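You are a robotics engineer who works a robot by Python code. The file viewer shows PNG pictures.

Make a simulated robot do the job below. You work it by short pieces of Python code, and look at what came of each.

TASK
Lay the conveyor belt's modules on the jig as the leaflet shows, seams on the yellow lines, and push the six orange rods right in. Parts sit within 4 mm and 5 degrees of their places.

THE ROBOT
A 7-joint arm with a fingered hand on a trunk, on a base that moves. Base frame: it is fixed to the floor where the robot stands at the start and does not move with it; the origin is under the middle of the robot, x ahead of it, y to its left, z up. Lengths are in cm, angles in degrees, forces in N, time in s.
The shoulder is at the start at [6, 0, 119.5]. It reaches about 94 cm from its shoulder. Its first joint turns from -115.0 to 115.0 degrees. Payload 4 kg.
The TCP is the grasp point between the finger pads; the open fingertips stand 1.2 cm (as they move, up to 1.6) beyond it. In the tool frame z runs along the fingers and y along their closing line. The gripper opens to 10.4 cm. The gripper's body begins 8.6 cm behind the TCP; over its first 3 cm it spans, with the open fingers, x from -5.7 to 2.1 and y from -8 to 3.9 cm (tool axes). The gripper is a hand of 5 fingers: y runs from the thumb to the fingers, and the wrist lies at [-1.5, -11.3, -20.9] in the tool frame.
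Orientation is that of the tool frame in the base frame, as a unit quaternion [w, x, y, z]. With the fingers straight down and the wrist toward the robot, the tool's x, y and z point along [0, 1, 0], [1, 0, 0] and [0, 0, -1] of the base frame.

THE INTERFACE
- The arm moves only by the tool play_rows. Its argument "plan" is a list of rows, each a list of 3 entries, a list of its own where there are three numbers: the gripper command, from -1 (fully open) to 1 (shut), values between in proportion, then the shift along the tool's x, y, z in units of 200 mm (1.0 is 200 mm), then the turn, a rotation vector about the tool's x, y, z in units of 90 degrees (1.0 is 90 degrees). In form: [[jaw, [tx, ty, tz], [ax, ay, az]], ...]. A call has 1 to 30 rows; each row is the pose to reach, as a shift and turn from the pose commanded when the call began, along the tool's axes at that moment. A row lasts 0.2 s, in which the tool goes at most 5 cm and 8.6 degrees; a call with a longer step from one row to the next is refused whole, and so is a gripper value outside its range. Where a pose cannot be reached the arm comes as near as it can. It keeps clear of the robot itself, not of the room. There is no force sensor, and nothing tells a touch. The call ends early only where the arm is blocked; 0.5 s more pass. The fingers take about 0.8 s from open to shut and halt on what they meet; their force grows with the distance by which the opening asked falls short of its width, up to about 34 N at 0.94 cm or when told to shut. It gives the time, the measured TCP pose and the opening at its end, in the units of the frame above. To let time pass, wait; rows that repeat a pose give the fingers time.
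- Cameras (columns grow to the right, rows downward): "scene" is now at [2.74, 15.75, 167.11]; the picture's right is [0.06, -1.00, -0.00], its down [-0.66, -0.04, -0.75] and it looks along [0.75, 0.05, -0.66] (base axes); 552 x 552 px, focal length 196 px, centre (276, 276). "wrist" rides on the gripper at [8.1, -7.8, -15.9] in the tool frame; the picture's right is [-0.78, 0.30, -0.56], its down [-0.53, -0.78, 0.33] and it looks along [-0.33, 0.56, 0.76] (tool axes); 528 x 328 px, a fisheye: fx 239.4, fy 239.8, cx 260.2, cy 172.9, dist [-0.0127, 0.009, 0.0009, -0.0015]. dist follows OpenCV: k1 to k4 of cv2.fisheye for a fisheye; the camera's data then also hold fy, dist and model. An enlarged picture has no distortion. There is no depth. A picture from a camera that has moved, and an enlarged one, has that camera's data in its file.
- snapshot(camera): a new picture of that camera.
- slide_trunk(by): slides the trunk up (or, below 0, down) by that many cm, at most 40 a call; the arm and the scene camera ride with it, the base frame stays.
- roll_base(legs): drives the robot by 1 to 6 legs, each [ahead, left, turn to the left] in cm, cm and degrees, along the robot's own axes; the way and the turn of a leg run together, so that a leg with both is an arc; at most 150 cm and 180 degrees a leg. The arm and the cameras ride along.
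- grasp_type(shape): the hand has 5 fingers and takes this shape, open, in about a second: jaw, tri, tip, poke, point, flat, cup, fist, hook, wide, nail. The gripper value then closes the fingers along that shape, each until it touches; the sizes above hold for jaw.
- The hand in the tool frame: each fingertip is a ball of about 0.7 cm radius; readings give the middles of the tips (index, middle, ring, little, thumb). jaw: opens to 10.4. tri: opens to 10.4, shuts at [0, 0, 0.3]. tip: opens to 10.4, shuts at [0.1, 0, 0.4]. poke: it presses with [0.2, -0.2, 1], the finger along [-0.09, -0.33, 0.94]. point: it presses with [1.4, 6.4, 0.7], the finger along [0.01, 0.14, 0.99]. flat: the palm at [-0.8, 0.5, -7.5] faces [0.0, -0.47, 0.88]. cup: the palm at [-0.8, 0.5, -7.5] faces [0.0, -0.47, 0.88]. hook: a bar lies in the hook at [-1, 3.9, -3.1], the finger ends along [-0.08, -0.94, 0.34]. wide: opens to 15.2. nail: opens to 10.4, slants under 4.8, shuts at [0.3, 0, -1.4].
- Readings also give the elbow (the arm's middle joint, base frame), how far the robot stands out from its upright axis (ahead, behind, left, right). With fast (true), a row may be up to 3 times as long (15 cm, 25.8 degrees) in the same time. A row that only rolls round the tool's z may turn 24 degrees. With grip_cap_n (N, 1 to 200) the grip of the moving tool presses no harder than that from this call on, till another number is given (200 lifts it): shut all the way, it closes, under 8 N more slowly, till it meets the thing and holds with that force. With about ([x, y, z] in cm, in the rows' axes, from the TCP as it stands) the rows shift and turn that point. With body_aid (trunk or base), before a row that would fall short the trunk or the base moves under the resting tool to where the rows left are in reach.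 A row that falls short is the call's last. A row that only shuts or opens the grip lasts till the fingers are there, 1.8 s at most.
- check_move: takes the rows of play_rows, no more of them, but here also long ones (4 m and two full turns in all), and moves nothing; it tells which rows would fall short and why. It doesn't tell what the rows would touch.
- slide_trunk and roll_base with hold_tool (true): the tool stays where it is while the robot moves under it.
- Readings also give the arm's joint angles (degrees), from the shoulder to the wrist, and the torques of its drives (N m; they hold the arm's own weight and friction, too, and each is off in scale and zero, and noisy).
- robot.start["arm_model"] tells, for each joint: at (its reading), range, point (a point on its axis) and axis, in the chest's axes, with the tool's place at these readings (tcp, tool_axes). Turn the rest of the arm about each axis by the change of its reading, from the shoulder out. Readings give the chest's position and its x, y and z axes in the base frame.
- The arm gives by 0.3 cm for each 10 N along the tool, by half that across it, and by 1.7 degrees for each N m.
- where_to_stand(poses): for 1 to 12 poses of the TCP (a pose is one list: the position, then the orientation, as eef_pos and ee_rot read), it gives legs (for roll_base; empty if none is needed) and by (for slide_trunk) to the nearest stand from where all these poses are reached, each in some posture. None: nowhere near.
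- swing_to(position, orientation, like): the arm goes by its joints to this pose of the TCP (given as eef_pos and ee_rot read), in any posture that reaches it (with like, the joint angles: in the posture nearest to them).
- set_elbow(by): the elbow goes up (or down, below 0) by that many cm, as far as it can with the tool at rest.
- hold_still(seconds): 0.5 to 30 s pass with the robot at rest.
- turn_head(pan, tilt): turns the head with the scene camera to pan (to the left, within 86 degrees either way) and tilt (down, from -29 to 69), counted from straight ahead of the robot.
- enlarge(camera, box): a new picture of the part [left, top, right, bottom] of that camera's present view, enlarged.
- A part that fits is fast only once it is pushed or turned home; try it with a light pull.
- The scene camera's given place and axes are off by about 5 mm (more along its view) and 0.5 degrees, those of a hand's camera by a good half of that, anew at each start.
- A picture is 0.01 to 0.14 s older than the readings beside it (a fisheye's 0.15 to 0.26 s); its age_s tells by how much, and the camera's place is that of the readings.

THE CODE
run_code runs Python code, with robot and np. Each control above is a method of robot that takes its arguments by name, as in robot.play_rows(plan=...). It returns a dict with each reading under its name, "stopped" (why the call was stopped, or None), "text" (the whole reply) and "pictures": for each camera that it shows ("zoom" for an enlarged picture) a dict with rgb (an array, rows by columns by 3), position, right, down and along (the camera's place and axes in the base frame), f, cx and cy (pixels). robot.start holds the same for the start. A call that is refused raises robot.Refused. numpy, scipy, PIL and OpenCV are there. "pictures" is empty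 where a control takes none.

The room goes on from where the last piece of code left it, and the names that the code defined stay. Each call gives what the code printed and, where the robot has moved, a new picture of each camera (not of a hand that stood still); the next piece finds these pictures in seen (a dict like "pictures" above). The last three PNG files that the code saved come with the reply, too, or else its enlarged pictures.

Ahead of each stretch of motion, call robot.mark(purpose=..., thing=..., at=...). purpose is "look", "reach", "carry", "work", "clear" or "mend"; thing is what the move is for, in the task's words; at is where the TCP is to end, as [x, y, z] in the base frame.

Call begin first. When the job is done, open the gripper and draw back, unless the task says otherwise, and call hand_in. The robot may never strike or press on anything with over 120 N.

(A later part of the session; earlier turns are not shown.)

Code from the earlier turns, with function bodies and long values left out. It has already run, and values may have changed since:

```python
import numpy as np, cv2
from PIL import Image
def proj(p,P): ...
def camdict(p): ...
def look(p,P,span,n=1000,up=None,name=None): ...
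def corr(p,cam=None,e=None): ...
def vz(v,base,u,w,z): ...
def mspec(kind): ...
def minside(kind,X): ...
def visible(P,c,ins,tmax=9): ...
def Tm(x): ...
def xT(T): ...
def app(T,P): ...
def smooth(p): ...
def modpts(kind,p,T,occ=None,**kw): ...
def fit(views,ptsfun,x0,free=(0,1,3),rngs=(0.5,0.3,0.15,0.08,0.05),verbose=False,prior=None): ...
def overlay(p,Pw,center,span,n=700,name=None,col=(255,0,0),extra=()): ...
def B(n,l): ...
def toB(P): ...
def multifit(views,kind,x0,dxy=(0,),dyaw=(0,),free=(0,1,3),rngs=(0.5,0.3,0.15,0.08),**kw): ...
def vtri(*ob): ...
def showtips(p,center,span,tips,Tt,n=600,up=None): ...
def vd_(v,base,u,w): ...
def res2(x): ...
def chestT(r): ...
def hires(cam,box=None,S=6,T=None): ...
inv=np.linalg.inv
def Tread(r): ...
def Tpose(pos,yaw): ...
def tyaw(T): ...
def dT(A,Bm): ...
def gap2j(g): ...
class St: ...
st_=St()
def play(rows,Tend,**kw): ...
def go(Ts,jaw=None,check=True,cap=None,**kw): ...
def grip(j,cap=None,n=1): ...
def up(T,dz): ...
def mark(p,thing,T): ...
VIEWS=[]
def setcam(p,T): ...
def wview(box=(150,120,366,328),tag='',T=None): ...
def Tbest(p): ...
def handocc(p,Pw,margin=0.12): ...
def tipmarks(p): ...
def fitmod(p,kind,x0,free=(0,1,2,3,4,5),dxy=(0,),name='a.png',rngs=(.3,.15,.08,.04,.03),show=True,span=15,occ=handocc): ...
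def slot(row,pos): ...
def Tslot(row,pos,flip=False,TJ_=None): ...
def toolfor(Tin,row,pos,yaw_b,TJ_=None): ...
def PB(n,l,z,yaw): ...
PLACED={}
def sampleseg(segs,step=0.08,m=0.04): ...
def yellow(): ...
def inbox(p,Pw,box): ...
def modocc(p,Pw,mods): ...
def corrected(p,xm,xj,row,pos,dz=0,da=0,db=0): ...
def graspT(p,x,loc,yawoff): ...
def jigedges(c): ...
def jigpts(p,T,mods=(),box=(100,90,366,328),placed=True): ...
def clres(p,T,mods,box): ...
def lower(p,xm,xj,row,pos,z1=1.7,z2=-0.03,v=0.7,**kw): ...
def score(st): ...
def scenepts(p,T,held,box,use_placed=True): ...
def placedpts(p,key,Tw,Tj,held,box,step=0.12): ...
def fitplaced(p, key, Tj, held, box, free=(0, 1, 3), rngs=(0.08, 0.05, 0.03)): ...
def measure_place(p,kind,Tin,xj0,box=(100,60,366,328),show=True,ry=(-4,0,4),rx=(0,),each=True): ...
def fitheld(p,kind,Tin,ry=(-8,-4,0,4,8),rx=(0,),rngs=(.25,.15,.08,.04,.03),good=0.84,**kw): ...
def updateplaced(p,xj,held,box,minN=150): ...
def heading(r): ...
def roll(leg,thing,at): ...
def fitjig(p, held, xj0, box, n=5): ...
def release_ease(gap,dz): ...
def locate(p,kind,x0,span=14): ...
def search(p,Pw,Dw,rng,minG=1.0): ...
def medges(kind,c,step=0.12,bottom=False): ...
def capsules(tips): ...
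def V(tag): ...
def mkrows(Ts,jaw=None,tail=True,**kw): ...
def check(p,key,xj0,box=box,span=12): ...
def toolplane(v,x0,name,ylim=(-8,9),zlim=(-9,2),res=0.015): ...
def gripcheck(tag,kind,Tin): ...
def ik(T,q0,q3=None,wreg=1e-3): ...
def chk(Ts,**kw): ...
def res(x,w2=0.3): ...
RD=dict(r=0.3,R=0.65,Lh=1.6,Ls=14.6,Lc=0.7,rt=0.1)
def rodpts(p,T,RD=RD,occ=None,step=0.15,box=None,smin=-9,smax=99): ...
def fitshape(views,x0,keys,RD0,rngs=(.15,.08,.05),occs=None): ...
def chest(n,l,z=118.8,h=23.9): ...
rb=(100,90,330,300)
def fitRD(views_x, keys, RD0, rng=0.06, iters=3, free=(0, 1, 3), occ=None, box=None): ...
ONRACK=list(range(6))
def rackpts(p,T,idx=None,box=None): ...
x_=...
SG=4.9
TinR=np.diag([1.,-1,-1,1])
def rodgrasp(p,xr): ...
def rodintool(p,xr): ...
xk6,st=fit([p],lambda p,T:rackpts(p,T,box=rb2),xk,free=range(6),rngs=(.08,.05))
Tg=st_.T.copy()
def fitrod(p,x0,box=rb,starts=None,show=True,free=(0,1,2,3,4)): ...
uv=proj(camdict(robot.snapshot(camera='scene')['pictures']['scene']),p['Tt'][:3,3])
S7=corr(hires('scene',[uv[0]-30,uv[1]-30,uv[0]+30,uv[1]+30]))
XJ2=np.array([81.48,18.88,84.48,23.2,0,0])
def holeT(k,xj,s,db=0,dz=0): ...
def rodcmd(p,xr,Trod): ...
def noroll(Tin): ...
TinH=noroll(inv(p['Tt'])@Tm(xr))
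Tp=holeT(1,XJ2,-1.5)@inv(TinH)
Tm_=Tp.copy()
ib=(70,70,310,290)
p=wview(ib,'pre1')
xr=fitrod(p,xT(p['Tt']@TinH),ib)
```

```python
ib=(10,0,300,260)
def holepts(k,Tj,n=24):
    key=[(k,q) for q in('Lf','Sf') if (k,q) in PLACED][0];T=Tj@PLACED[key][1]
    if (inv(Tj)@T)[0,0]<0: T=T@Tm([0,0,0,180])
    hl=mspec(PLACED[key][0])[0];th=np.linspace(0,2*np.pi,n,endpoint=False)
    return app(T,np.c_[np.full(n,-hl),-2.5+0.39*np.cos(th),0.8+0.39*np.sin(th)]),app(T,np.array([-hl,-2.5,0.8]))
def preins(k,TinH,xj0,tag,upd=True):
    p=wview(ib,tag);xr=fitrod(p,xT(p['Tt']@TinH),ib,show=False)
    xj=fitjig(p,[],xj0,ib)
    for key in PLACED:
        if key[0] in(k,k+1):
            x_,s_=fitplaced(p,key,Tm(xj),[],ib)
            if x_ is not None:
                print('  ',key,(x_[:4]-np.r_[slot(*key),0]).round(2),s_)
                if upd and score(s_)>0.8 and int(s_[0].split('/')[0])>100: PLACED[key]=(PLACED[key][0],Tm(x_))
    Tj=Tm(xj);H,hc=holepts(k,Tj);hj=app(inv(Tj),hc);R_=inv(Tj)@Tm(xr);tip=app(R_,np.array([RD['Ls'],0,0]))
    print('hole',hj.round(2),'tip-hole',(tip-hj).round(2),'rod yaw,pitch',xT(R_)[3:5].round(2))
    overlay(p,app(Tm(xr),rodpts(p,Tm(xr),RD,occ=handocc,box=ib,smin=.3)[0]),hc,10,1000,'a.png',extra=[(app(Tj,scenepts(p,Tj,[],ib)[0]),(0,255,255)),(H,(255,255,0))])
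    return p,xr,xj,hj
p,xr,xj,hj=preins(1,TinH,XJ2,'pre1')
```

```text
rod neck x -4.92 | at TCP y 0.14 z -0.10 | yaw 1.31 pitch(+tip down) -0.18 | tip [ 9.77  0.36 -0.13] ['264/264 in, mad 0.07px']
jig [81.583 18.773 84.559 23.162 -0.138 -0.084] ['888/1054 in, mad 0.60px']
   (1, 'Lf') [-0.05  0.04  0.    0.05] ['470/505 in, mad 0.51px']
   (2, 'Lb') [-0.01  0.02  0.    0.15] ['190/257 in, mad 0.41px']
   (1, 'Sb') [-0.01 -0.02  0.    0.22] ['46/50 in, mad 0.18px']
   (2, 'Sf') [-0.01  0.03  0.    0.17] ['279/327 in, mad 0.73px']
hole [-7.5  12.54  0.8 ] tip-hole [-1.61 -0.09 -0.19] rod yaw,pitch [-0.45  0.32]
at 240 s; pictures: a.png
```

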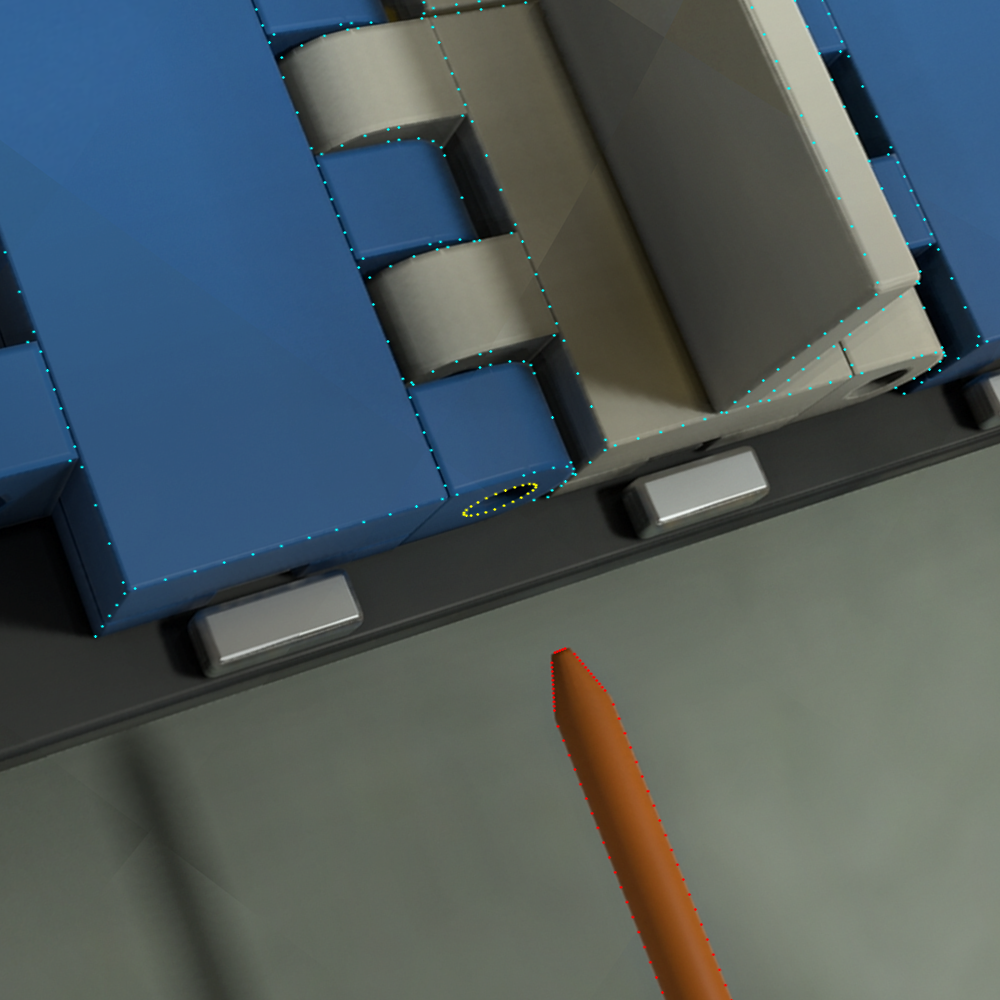

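```python
def slideT(p,xr,xj,k,hj,s,dz=0,db=0):
    return rodcmd(p,xr,holeT(k,xj,s,db=hj[1]-(17.5-5*k)+db,dz=dz))
Ta=slideT(p,xr,xj,1,hj,-0.7,-0.08,-0.04);Tb=slideT(p,xr,xj,1,hj,2.2,-0.08,-0.04);print(dT(st_.T,Ta))
mark('work','orange rod',slideT(p,xr,xj,1,hj,7.3))
Pre=(p,xr,xj,hj);TinH=noroll(inv(p['Tt'])@Tm(xr))
go([Ta,Tb],v=0.7,w=1,blend=0.2)
p=wview(ib,'in1')
f=lambda p,T:rodpts(p,T,RD,occ=handocc,box=ib,step=0.08,smin=0.3,smax=12)
x_,st=fit([p],f,xT(p['Tt']@TinH),free=(0,1,3),rngs=(.25,.12,.06));print(rodintool(p,x_),st)
look(p,app(p['Tt'],np.array([5,0,0.])),16,1100,name='a.png');
def sview(P,r=30,name=None,span=20):
    uv=proj(camdict(robot.snapshot(camera='scene')['pictures']['scene']),P)
    S=corr(hires('scene',[uv[0]-r,uv[1]-r,uv[0]+r,uv[1]+r]))
    if name: look(S,P,span,900,name=name)
    return S
S7=sview(p['Tt'][:3,3],name='b.png')
```

```text
[ 0.845  0.327  0.054  0.089 -0.307  0.454]
rows 8 t 241.4 stopped None read-cmd [-0.29 -0.03 -0.02  0.04  0.01  0.35] gap 0.01 q [-3.8, 78.7, 47.5, 70.0, -78.3, 89.1, 155.3]
Traceback (most recent call last):
  File "code128", line 9, in <module>
    x_,st=fit([p],f,xT(p['Tt']@TinH),free=(0,1,3),rngs=(.25,.12,.06));print(rodintool(p,x_),st)
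          ~~~^^^^^^^^^^^^^^^^^^^^^^^^^^^^^^^^^^^^^^^^^^^^^^^^^^^^^^^^
  File "code14", line 89, in fit
    s=least_squares(f,x[free],loss='cauchy',x_scale=[1 if i<3 else 10 for i in free]);x[free]=s.x
  File "code14", line 87, in f
    r=np.concatenate([((proj(p,app(T,P))-q)*n).sum(1)/s for p,P,q,n,s,_,_ in M])
ValueError: need at least one array to concatenate
at 241 s; pictures: scene, wrist, 1381_zoom.png, 1382_zoom.png, 1383_zoom.png
```

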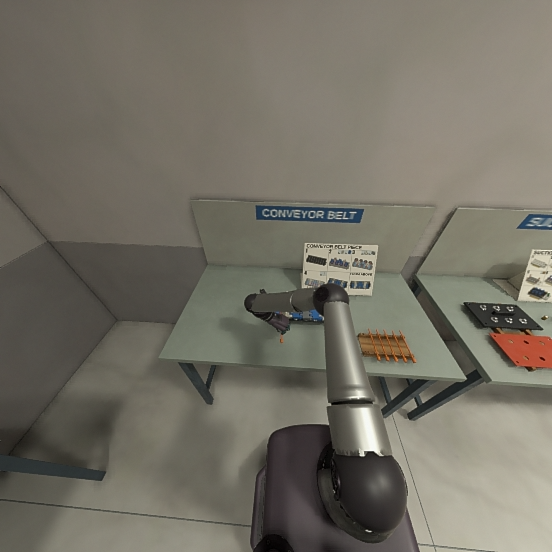

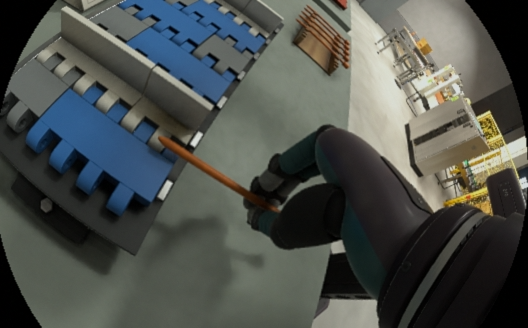

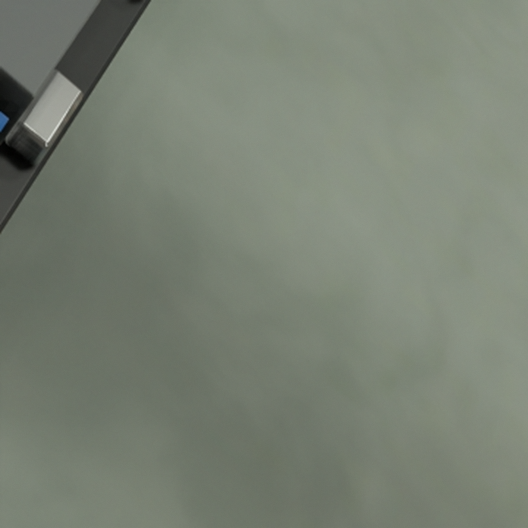

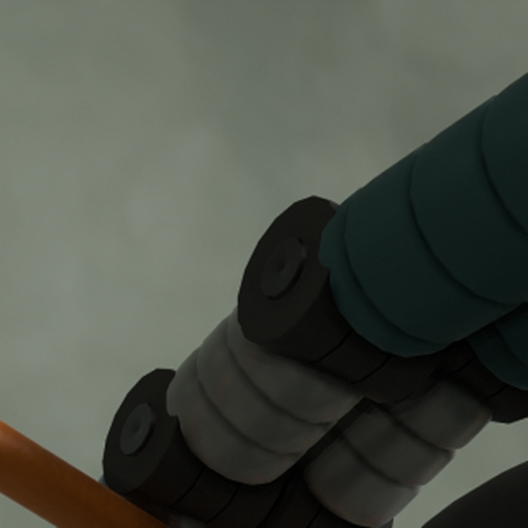

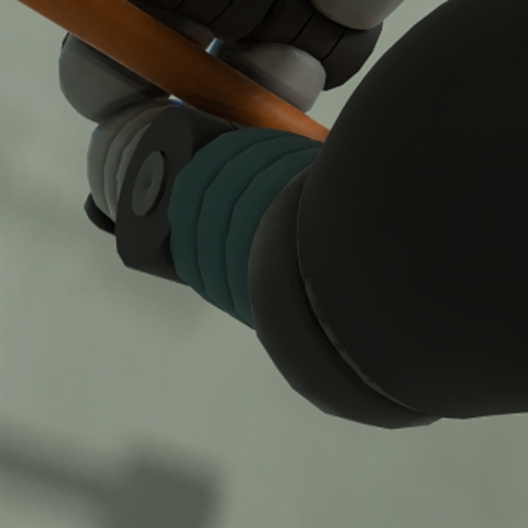

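```python
def sview(P,r=30,name=None,span=20):
    uv=proj(camdict(robot.snapshot(camera='scene')['pictures']['scene']),P)
    S=corr(hires('scene',[uv[0]-r,uv[1]-r,uv[0]+r,uv[1]+r]))
    if name: look(S,P,span,900,name=name)
    return S
print(p['tips'])
v1=look(p,app(p['Tt'],np.array([4,0,-1.])),16,1100,name='a.png');
S7=sview(p['Tt'][:3,3],name='b.png')
look(p,app(p['Tt'],np.array([0,0,-1.])),7,900,name='c.png');
```

```text
[[ 0.83  0.62  0.31]
 [-0.8   0.42  0.25]
 [-2.56 -0.38 -6.51]
 [-3.65 -0.53 -7.13]
 [ 0.01 -0.31  0.13]]
at 241 s; pictures: a.png, b.png, c.png
```

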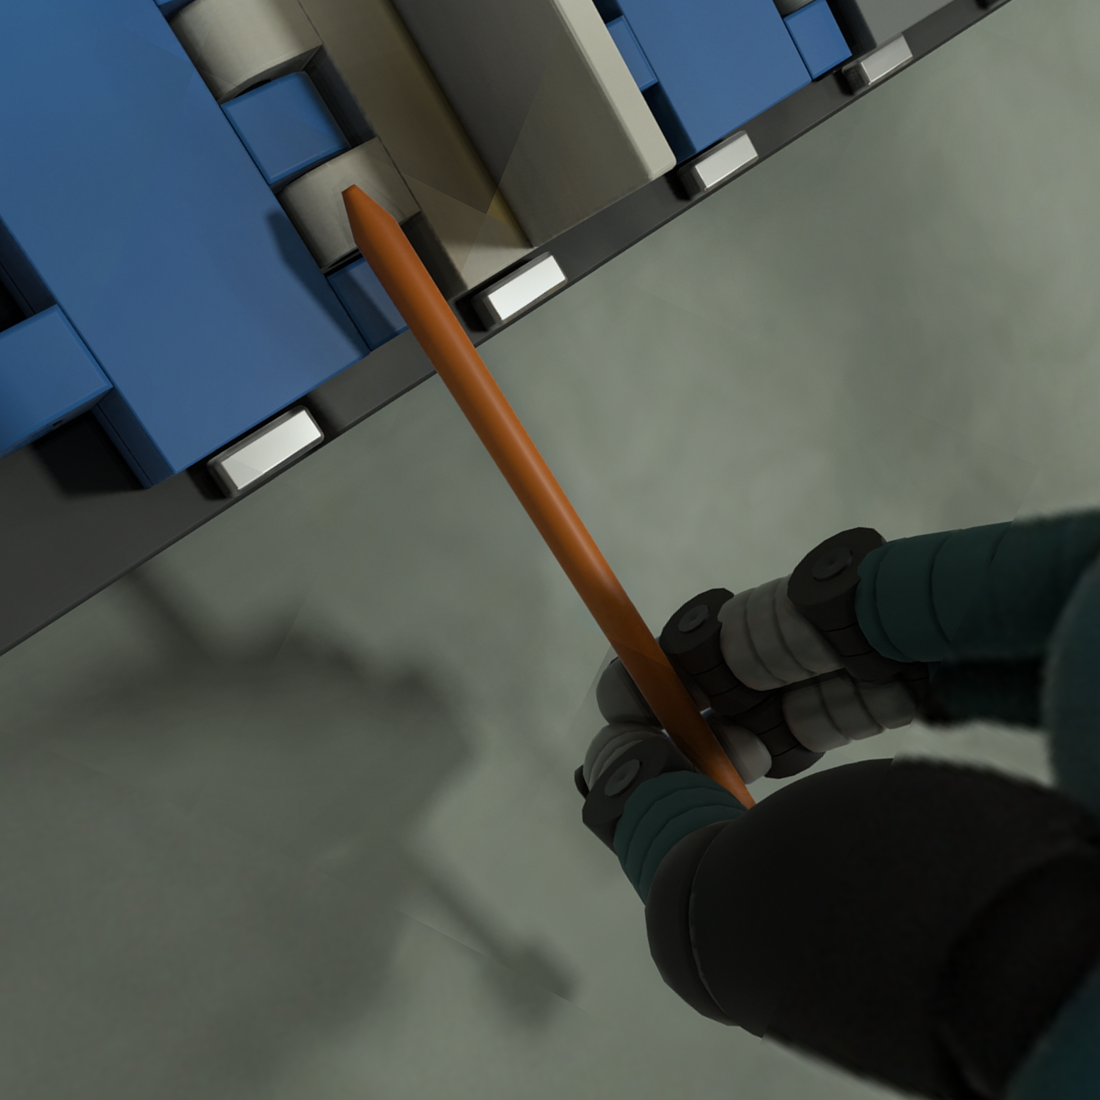

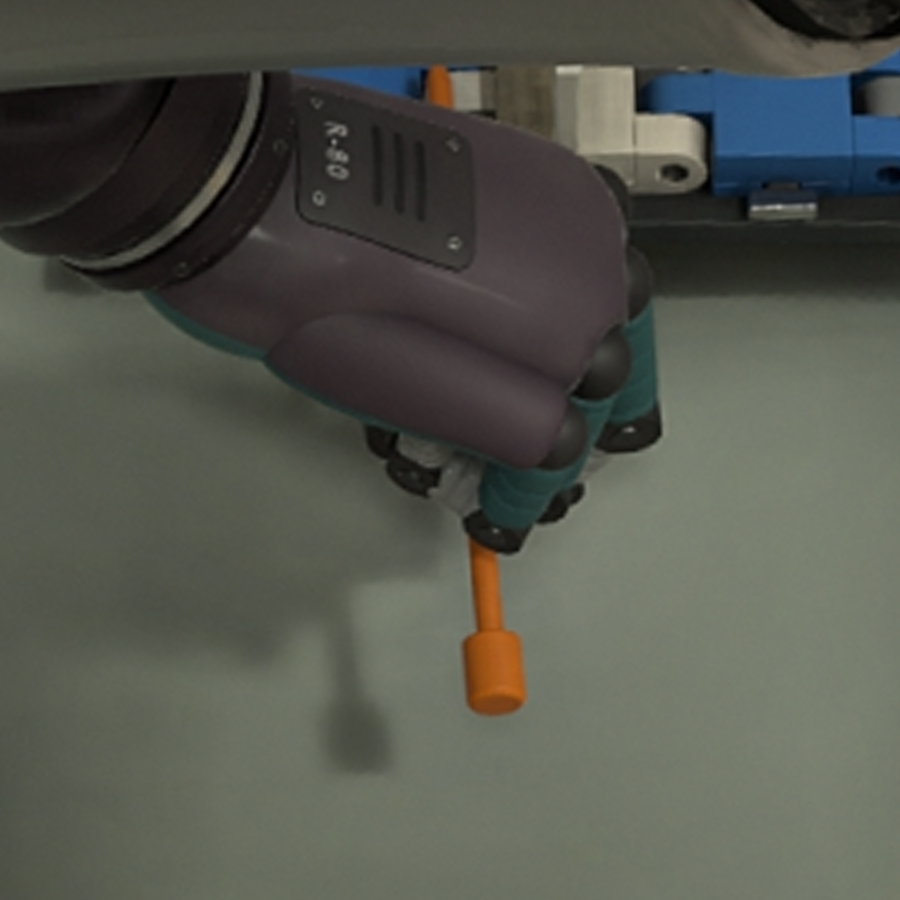

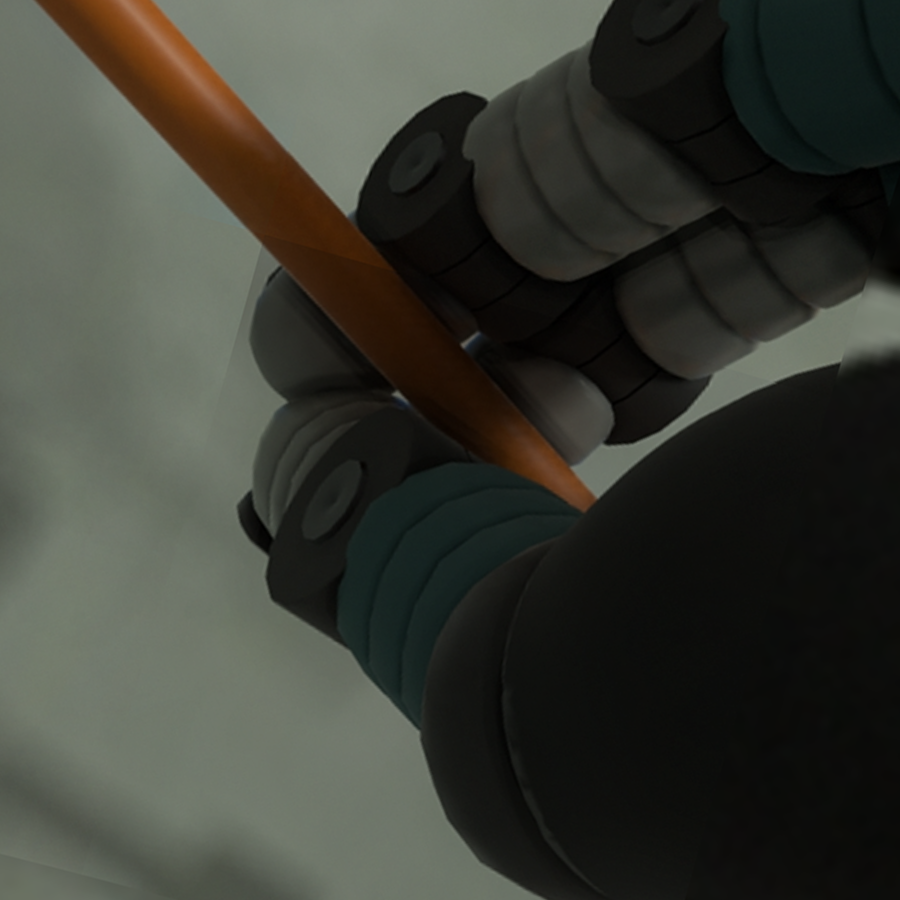

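```python
_handocc0=handocc
def handocc2(p,Pw,margin=0.0):
    if 'Tt' not in p: return np.ones(len(Pw),bool)
    return app(inv(p['Tt']),Pw)[:,0]>1.9
def fitrod(p,x0,box=ib,starts=None,show=True,free=(0,1,2,3,4),smax=99,occ=handocc2):
    f=lambda p,T:rodpts(p,T,RD,occ=occ,box=box,step=0.08,smin=0.3,smax=smax);best=None
    if starts is None: starts=[(0,0)]+[(a,b) for a in(-.3,0,.3,.6) for b in(-3,0,3) if (a,b)!=(0,0)]
    for dz,dp in starts:
        C=Tm([SG,0,dz,0,dp,0])@Tm([-SG,0,0,0])
        x,st=fit([p],f,xT(Tm(x0)@C),free=(0,1,3),rngs=(.25,.12));x,st=fit([p],f,x,free=free,rngs=(.1,.06,.04,.03))
        if best is None or score(st)>best[0]: best=(score(st),x,st)
        if best[0]>0.93: break
    print('rod',rodintool(p,best[1]),best[2]);x=best[1]
    if show: overlay(p,app(Tm(x),f(p,Tm(x))[0]),app(Tm(x),np.array([8.5,0,0.])),15,1100,'a.png')
    return x
T0_=TinH.copy();T0_[2,3]-=1.4
xr=fitrod(p,xT(p['Tt']@T0_))
xj=fitjig(p,[],xj,ib);R_=inv(Tm(xj))@Tm(xr);print(app(R_,np.array([[RD['Ls'],0,0],[0,0,0]])),xT(R_))
overlay(S7,app(Tm(xr),rodpts(S7,Tm(xr),RD)[0]),xr[:3],12,800,'b.png');
for v_ in VIEWS[-9:]: print(v_['tag'],v_['tips'][[0,1,4]].tolist(),v_['r']['finger_gap'])
```

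```text
rod neck x -4.90 | at TCP y 0.44 z -0.85 | yaw -4.57 pitch(+tip down) -8.12 | tip [ 9.6  -0.32 -2.22] ['231/231 in, mad 0.17px']
jig [81.59  18.821 84.528 23.077 -0.028  0.123] ['1345/1516 in, mad 0.60px']
[[ -5.62   13.125   2.794]
 [-20.089  11.641   0.73 ]] [-20.089  11.641   0.73    5.858  -8.077  -0.12 ]
released I [[0.84, 1.77, 0.37], [-0.76, 1.81, 0.25], [-0.04, -2.02, 0.26]] 2.5
front face [[0.84, 1.77, 0.37], [-0.76, 1.81, 0.25], [-0.06, -1.87, 0.26]] 2.37
hover rod1 [[0.87, 1.6, 0.37], [-0.79, 1.6, 0.33], [0.1, -1.67, 0.33]] 1.92
hover rod1 all [[0.87, 1.6, 0.37], [-0.79, 1.6, 0.33], [0.1, -1.67, 0.33]] 1.92
at rod1 [[0.98, 1.47, 0.39], [-0.89, 1.52, 0.36], [-0.03, -1.55, 0.28]] 1.55
pinched rod1 [[0.67, 0.83, 0.36], [-0.96, 0.8, 0.44], [-0.03, -0.81, 0.31]] 0.02
pre1 [[0.67, 0.83, 0.36], [-0.96, 0.8, 0.44], [0.04, -0.69, 0.29]] 0.01
pre1 [[0.67, 0.83, 0.36], [-0.96, 0.8, 0.44], [0.04, -0.69, 0.29]] 0.01
in1 [[0.83, 0.62, 0.31], [-0.8, 0.42, 0.25], [0.01, -0.31, 0.13]] 0.01
at 241 s; pictures: a.png, b.png
```

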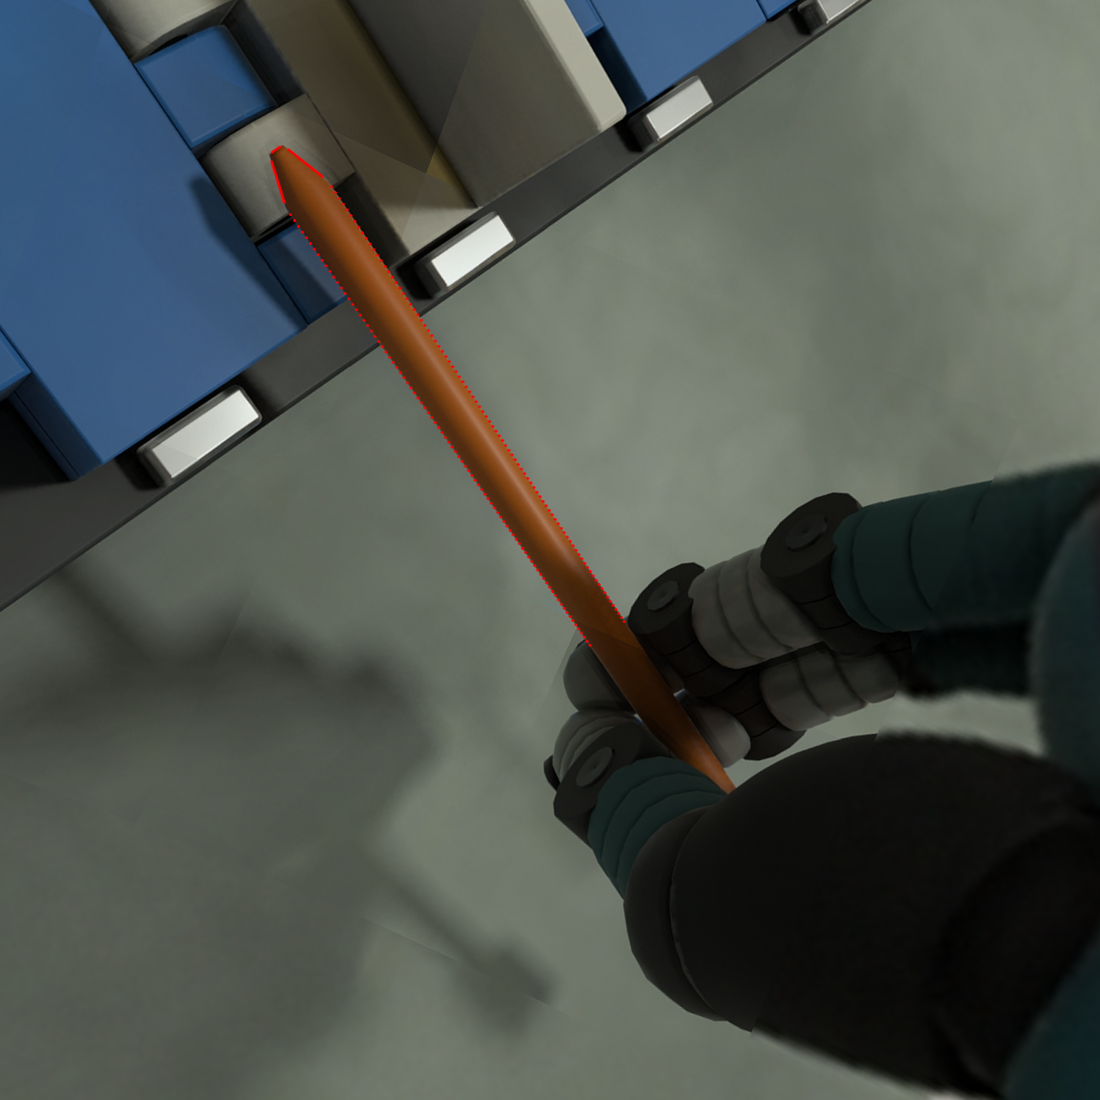

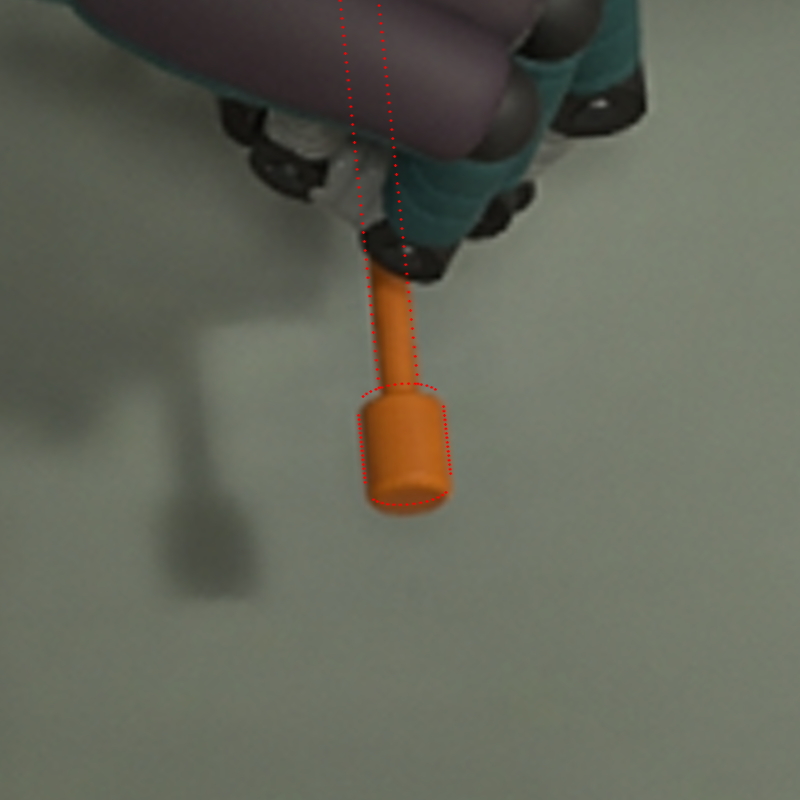

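```python
pa=V('hover rod1 all');pb=[v for v in VIEWS if v['tag']=='pre1'][-1]
def planeview(p,z,n0,n1,l0,l1,ppc=40):
    N,L=np.meshgrid(np.arange(n1,n0,-1/ppc),np.arange(l1,l0,-1/ppc),indexing='ij')
    X=np.zeros(N.shape+(3,));X[...,:2]=N[...,None]*(B(1,0)-B(0,0))+L[...,None]*(B(0,1)-B(0,0))+B(0,0);X[...,2]=z
    uv=proj(p,X).astype(np.float32);return cv2.remap(p['rgb'],uv[...,0],uv[...,1],cv2.INTER_LINEAR)
Image.fromarray(planeview(pa,79.95,66,78,-62,-36)).save('a.png')
Image.fromarray(planeview(pb,79.95,56,82,-12,14)).save('b.png')
Image.fromarray(planeview(p,79.95,56,82,-12,14)).save('c.png')
```

```text
(p, z, x0, x1, y0, y1, res, R2=array([[1., 0.],
       [0., 1.]]), o=array([0., 0.]), grid=None, name=None)
at 241 s; pictures: a.png, b.png, c.png
```

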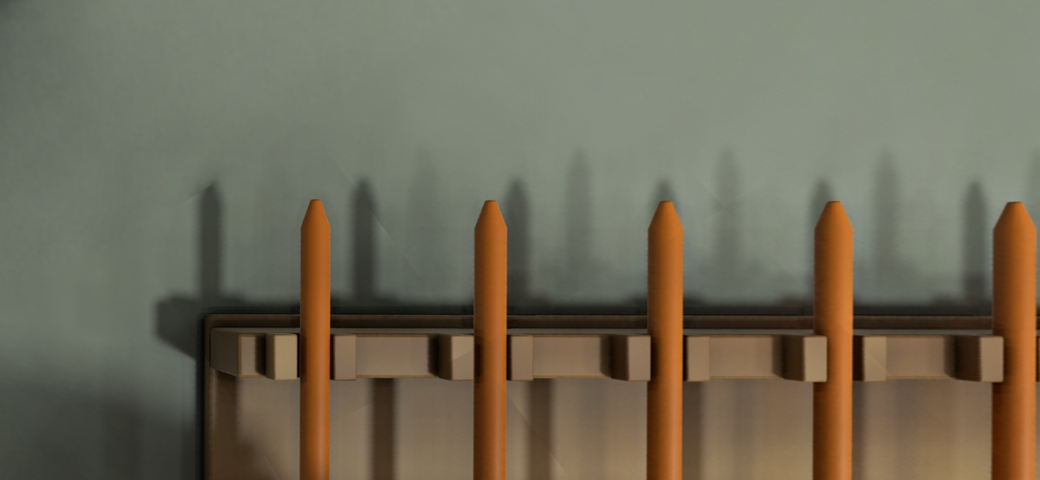

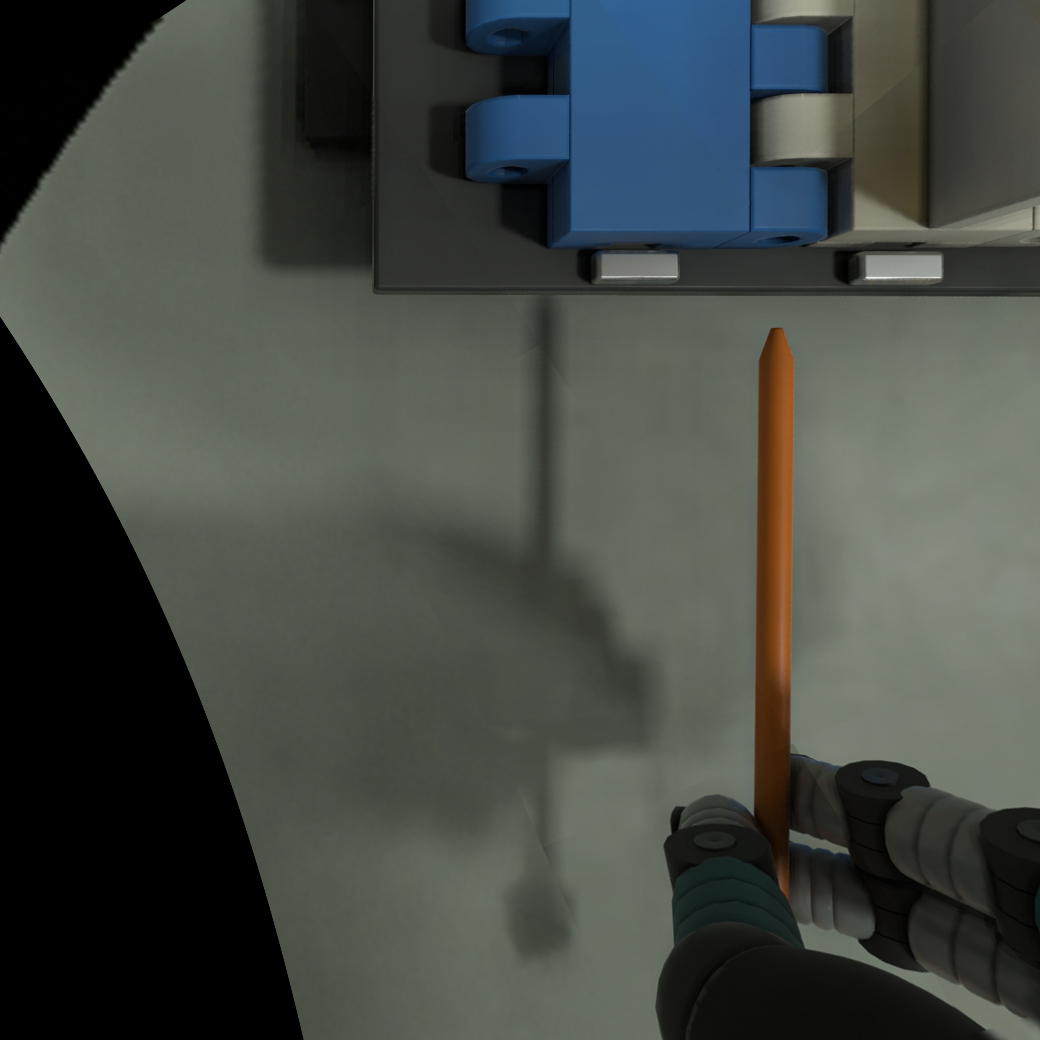

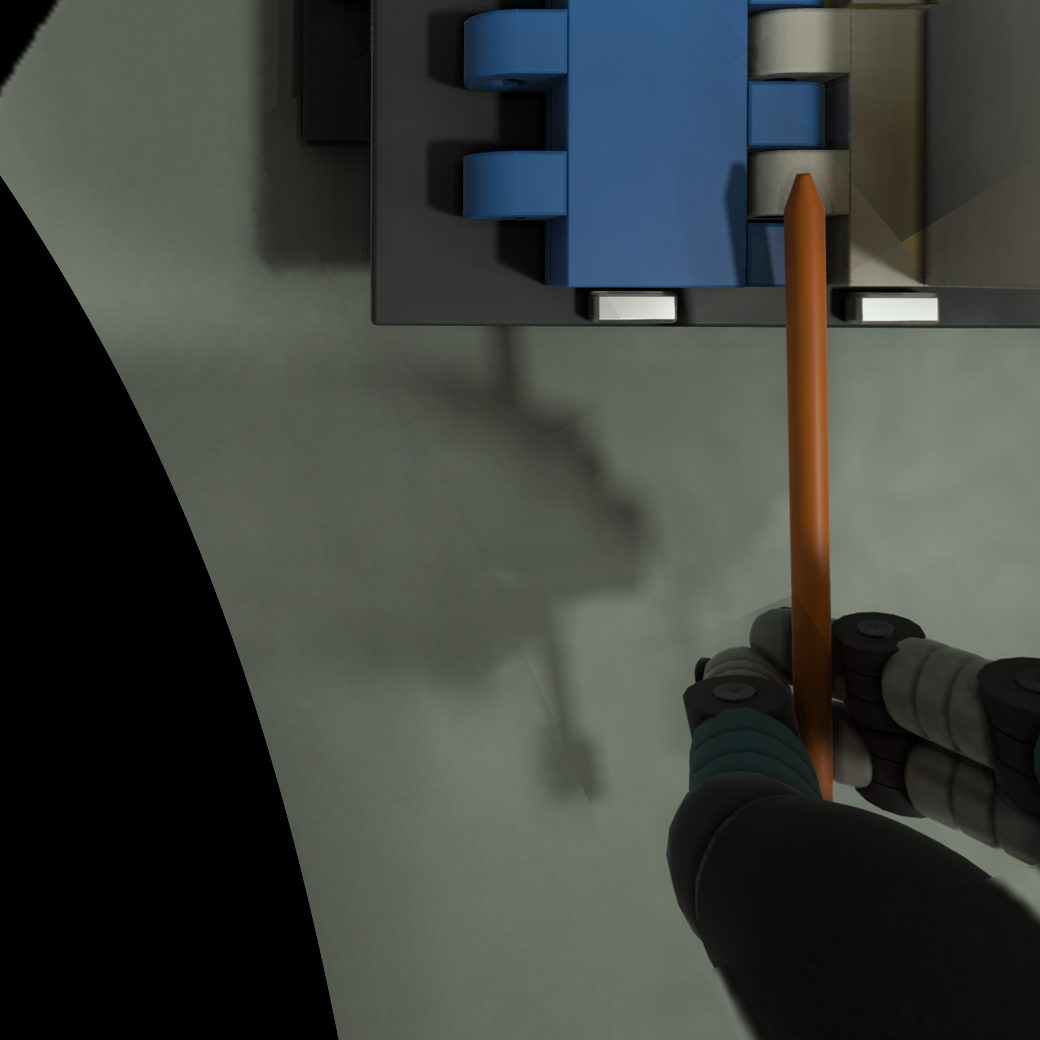

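```python
RD['r']=0.292
xr=fitrod(p,xr,show=False);TinH=noroll(inv(p['Tt'])@Tm(xr))
hj=Pre[3]
Tp=slideT(p,xr,xj,1,hj,-1.0);print(dT(st_.T,Tp))
Tb=st_.T.copy();Tb[:2,3]+=B(-2.7,0)-B(0,0)
mark('mend','orange rod',Tp)
go([Tb,Tp],v=1.0,w=2.5,blend=0.5)
def shadowl(p,l0,ns,zt=79.95,half=1.5):
    out=[]
    for n_ in ns:
        im=planeview(p,zt,n_-0.5,n_+0.5,l0-half,l0+half).astype(float).mean((0,2));im=cv2.GaussianBlur(im[None],(0,0),4)[0]
        k=22;g=im[2*k:]+im[:-2*k]-2*im[k:-k];i=g.argmax();out.append((l0+half-(i+k)/40,g[i]))
    return np.array(out)
def shadowcheck(p,xr,xj,ss=(10.5,11.5,12.5,-0.7)):
    # how much higher (cm) the rod is than fitted, along the line of sight
    zt=79.95+(xj[2]-84.56)*1.0;out=[]
    for s in ss:
        P=toB(app(Tm(xr),np.array([s,0,0.])));h=P[2]-zt;sl=0.565+0.0042*(P[1]+2.6);c=toB(p['position']);vs=(c[1]-P[1])/(c[2]-P[2])
        m=shadowl(p,P[1]+sl*h,[P[0]+0.2*h],zt)[0];out.append((s,round((m[0]-P[1]-sl*h)/(sl+vs),2),round(m[1],1)))
    print('shadow: (s, higher by, contrast)',out);return out
def preins(k,TinH,xj0,tag,upd=True,**kw):
    p=wview(ib,tag);xr=fitrod(p,xT(p['Tt']@TinH),ib,show=False,**kw)
    xj=fitjig(p,[],xj0,ib,n=3)
    for key in PLACED:
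        if key[0] in(k,k+1):
            x_,s_=fitplaced(p,key,Tm(xj),[],ib)
            if x_ is not None:
                print('  ',key,(x_[:4]-np.r_[slot(*key),0]).round(2),s_)
                if upd and score(s_)>0.8 and int(s_[0].split('/')[0])>100: PLACED[key]=(PLACED[key][0],Tm(x_))
    Tj=Tm(xj);H,hc=holepts(k,Tj);hj=app(inv(Tj),hc);R_=inv(Tj)@Tm(xr);tip=app(R_,np.array([RD['Ls'],0,0]))
    print('hole',hj.round(2),'tip-hole',(tip-hj).round(2),'rod yaw,pitch',xT(R_)[3:5].round(2));shadowcheck(p,xr,xj)
    overlay(p,app(Tm(xr),rodpts(p,Tm(xr),RD,occ=handocc2,box=ib,smin=.3)[0]),app(Tm(xr),np.array([10.5,0,0])),17,1100,'a.png',extra=[(app(Tj,scenepts(p,Tj,[],ib)[0]),(0,255,255)),(H,(255,255,0))])
    return p,xr,xj,hj
p,xr,xj,hj=preins(1,TinH,xj,'pre1b');print(p['tips'][[0,1,4]])
```

```text
rod neck x -4.92 | at TCP y 0.37 z -0.97 | yaw -4.40 pitch(+tip down) -7.84 | tip [ 9.59 -0.37 -2.3 ] ['230/231 in, mad 0.18px']
[-2.99  -0.897 -0.749 -3.259  7.094 -5.666]
rows 8 t 243.2 stopped None read-cmd [-0.23 -0.13  0.04  0.1  -0.14  0.6 ] gap 0.01 q [-4.0, 81.5, 49.2, 66.7, -72.1, 94.6, 154.2]
rod neck x -4.97 | at TCP y 0.31 z -1.09 | yaw -3.41 pitch(+tip down) -6.03 | tip [ 9.61 -0.26 -2.11] ['231/231 in, mad 0.08px']
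jig [81.467 18.728 84.399 22.861  0.436  0.209] ['742/921 in, mad 0.55px']
   (1, 'Lf') [-0.04  0.02  0.    0.1 ] ['313/455 in, mad 0.96px']
   (2, 'Lb') [-0.04 -0.01  0.   -0.49] ['138/175 in, mad 0.71px']
   (2, 'Sf') [-0.01  0.03  0.   -0.08] ['230/313 in, mad 0.58px']
hole [-7.5  12.54  0.8 ] tip-hole [-0.91 -0.1  -0.09] rod yaw,pitch [-0.53  1.19]
shadow: (s, higher by, contrast) [(10.5, np.float64(-0.11), np.float64(67.2)), (11.5, np.float64(-0.09), np.float64(67.8)), (12.5, np.float64(-0.07), np.float64(67.3)), (-0.7, np.float64(-0.67), np.float64(32.6))]
[[ 0.83  0.62  0.31]
 [-0.8   0.42  0.25]
 [ 0.01 -0.31  0.13]]
at 243 s; pictures: scene, wrist, a.png
```

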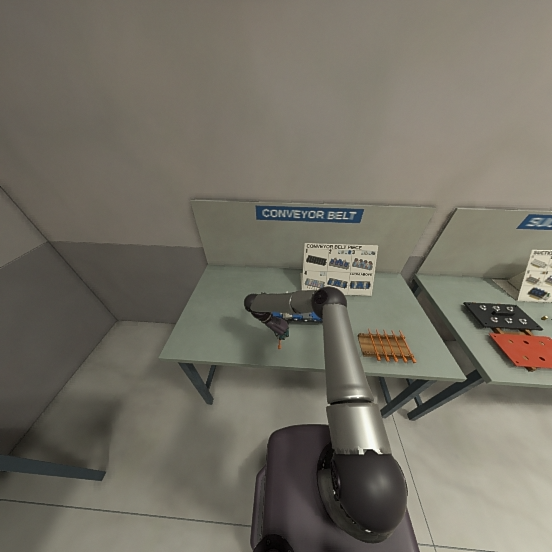

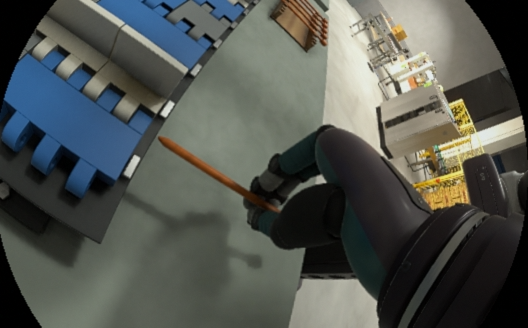

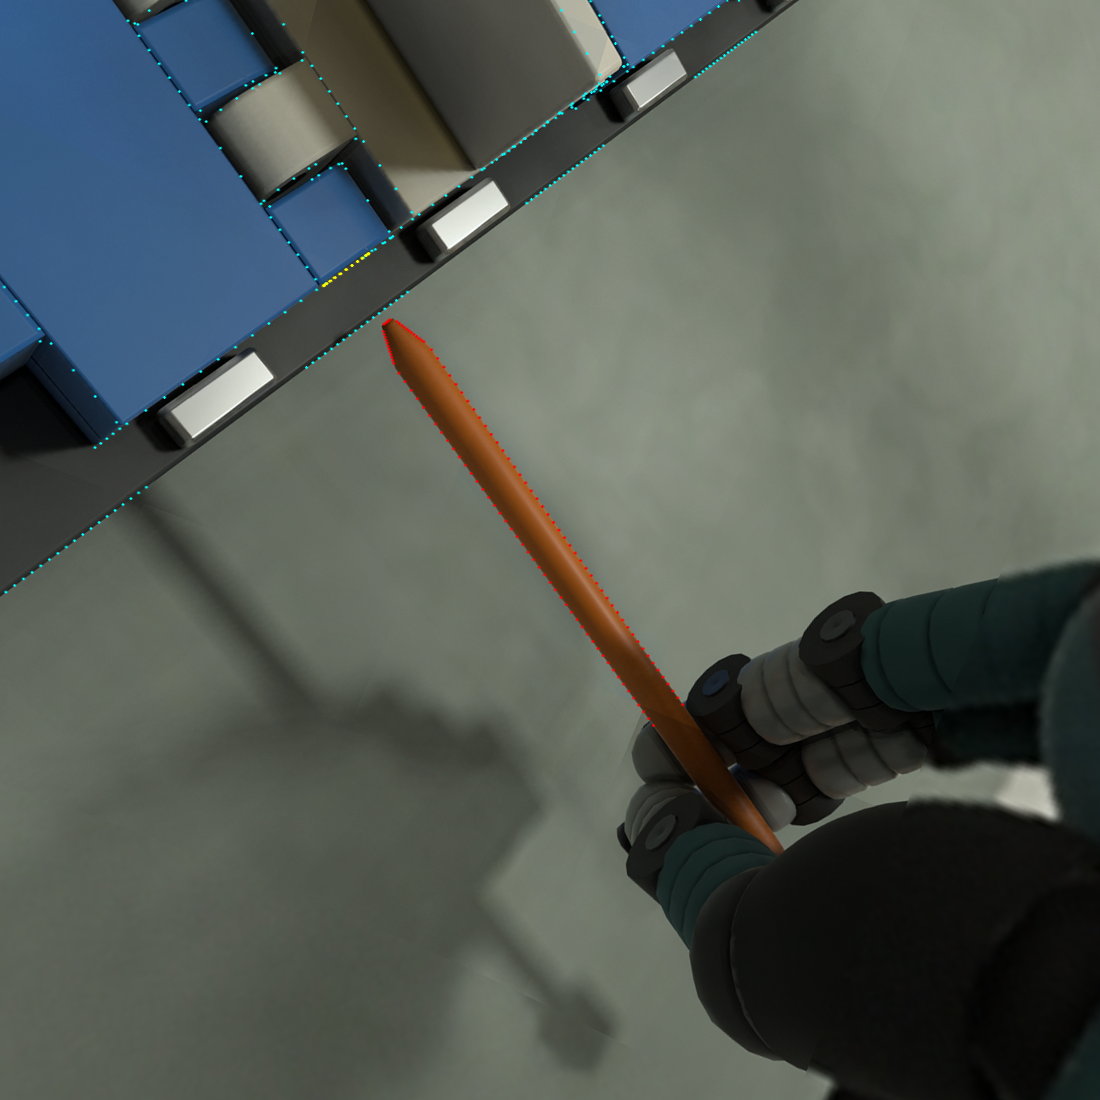

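```python
for q_,x_,j_ in [(p,xr,xj),(Pre[0],Pre[1],Pre[2])]:
    shadowcheck(q_,x_,j_,ss=(0.8,1.3,1.8,2.3,9.5,10.5,11.5,12.5,13))
im=planeview(p,79.95,56,82,-12,14);Image.fromarray(im).save('a.png')
print(dT(p['Tcmd'],p['Tt']))
xj2,s_=fit([p],lambda p,T:scenepts(p,T,[],ib),np.r_[xj[:3],23.1,0,0],free=(0,1,2,3),rngs=(.2,.1,.05,.03));print(xj2,s_)
R_=inv(Tm(xj2))@Tm(xr);print(app(R_,np.array([RD['Ls'],0,0]))-hj,xT(R_))
```

```text
shadow: (s, higher by, contrast) [(0.8, np.float64(-0.29), np.float64(56.8)), (1.3, np.float64(-0.29), np.float64(59.6)), (1.8, np.float64(-0.27), np.float64(55.8)), (2.3, np.float64(-0.24), np.float64(43.9)), (9.5, np.float64(-0.11), np.float64(55.8)), (10.5, np.float64(-0.11), np.float64(67.2)), (11.5, np.float64(-0.09), np.float64(67.8)), (12.5, np.float64(-0.07), np.float64(67.3)), (13, np.float64(-0.07), np.float64(66.6))]
shadow: (s, higher by, contrast) [(0.8, np.float64(-0.05), np.float64(34.5)), (1.3, np.float64(-0.02), np.float64(40.4)), (1.8, np.float64(0.0), np.float64(43.6)), (2.3, np.float64(0.02), np.float64(38.4)), (9.5, np.float64(0.09), np.float64(62.4)), (10.5, np.float64(0.09), np.float64(67.3)), (11.5, np.float64(0.09), np.float64(67.7)), (12.5, np.float64(0.11), np.float64(67.2)), (13, np.float64(0.11), np.float64(64.6))]
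[-0.117 -0.067  0.022  0.097 -0.14   0.597]
[81.498 18.693 84.415 22.801  0.     0.   ] ['712/917 in, mad 0.79px']
[-0.929 -0.063  0.004] [-23.108  12.597   1.221  -0.47    1.626   0.116]
at 243 s; pictures: a.png
```

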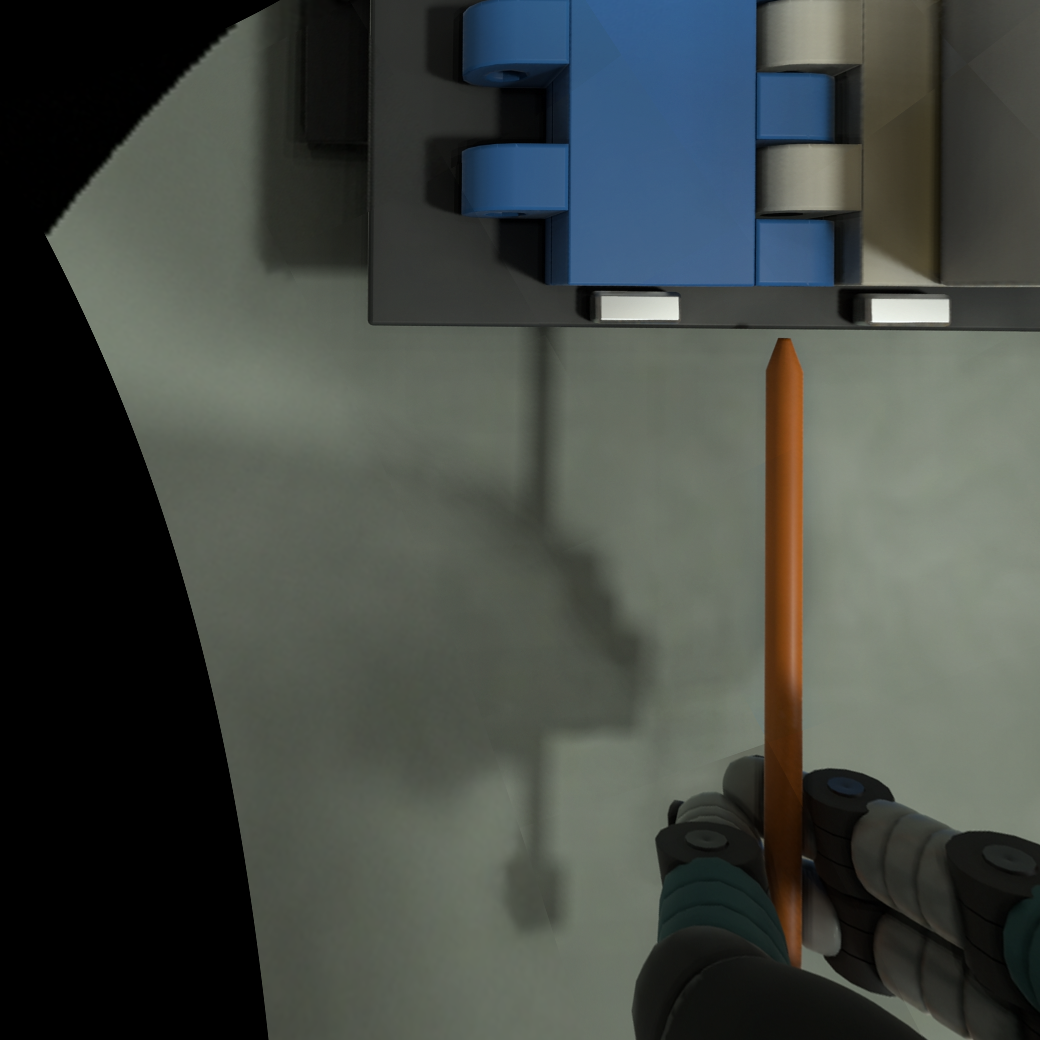

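```python
def shadowfix(p,xr,xj,verbose=True):
    import io,contextlib
    with contextlib.redirect_stdout(io.StringIO()): o=np.array(shadowcheck(p,xr,xj,ss=(0.8,1.3,1.8,9.5,10.5,11.5,12.5)),float)
    ok=o[:,2]>25;o=o[ok]
    c=np.polyfit(o[:,0],o[:,1],1) if (o[:,0]<3).any() and (o[:,0]>9).any() else np.array([0,o[:,1].mean()])
    T=Tm(xr);E=[]
    for s in(0,RD['Ls']):
        P=app(T,np.array([s,0,0.]));d=p['position']-P;d-=T[:3,0]*(d@T[:3,0])*(s<1);E.append(P+d/d[2]*np.polyval(c,s))
    d=E[1]-E[0];d/=np.linalg.norm(d);x=np.r_[E[1]-d*RD['Ls'],np.degrees(np.arctan2(d[1],d[0])),-np.degrees(np.arcsin(d[2])),0]
    if verbose: print('shadow',o.round(2).tolist());print('fixed',rodintool(p,x))
    return x
xs_=shadowfix(p,xr,xj);xjm=(xj+xj2)/2
R_=inv(Tm(xjm))@Tm(xs_);print(app(R_,np.array([RD['Ls'],0,0]))-hj,xT(R_))
TinH=noroll(inv(p['Tt'])@Tm(xs_));Pre=(p,xs_,xjm,hj)
Ta=slideT(*Pre[:3],1,hj,-0.5);Tb=slideT(*Pre[:3],1,hj,0.95);print(dT(st_.T,Ta))
mark('work','orange rod',slideT(*Pre[:3],1,hj,6.6))
go([Ta,Tb],v=0.5,w=1,blend=0.1)
p=wview(ib,'in1b');print(p['tips'][[0,1,4]])
x_=fitrod(p,xT(p['Tt']@TinH),smax=13,show=False,free=(0,1,3),starts=[(0,0)])
look(p,app(p['Tt'],np.array([7,0,-1.])),14,1100,name='a.png');
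S7=sview(p['Tt'][:3,3]);overlay(S7,app(p['Tt']@TinH,rodpts(S7,p['Tt']@TinH,RD)[0]),p['Tt'][:3,3],20,900,'b.png');
```

```text
shadow [[0.8, -0.29, 56.8], [1.3, -0.29, 59.6], [1.8, -0.27, 55.8], [9.5, -0.11, 55.8], [10.5, -0.11, 67.2], [11.5, -0.09, 67.8], [12.5, -0.07, 67.3]]
fixed neck x -4.92 | at TCP y 0.43 z -0.88 | yaw -4.03 pitch(+tip down) -7.13 | tip [ 9.62 -0.25 -2.09]
[-0.919 -0.093 -0.067] [-23.105  12.416   0.811   0.117   0.305  -0.105]
[ 0.346  0.265  0.012  0.151 -0.268 -0.118]
rows 6 t 244.8 stopped None read-cmd [-0.33 -0.11 -0.03 -0.01 -0.22  0.59] gap 0.01 q [-5.4, 82.5, 48.4, 61.8, -72.2, 95.0, 151.3]
[[ 0.83  0.62  0.31]
 [-0.8   0.42  0.25]
 [ 0.01 -0.31  0.13]]
rod neck x -4.11 | at TCP y 0.43 z -0.88 | yaw -4.00 pitch(+tip down) -7.13 | tip [10.43 -0.3  -2.19] ['164/170 in, mad 0.09px']
at 245 s; pictures: scene, wrist, a.png, b.png
```

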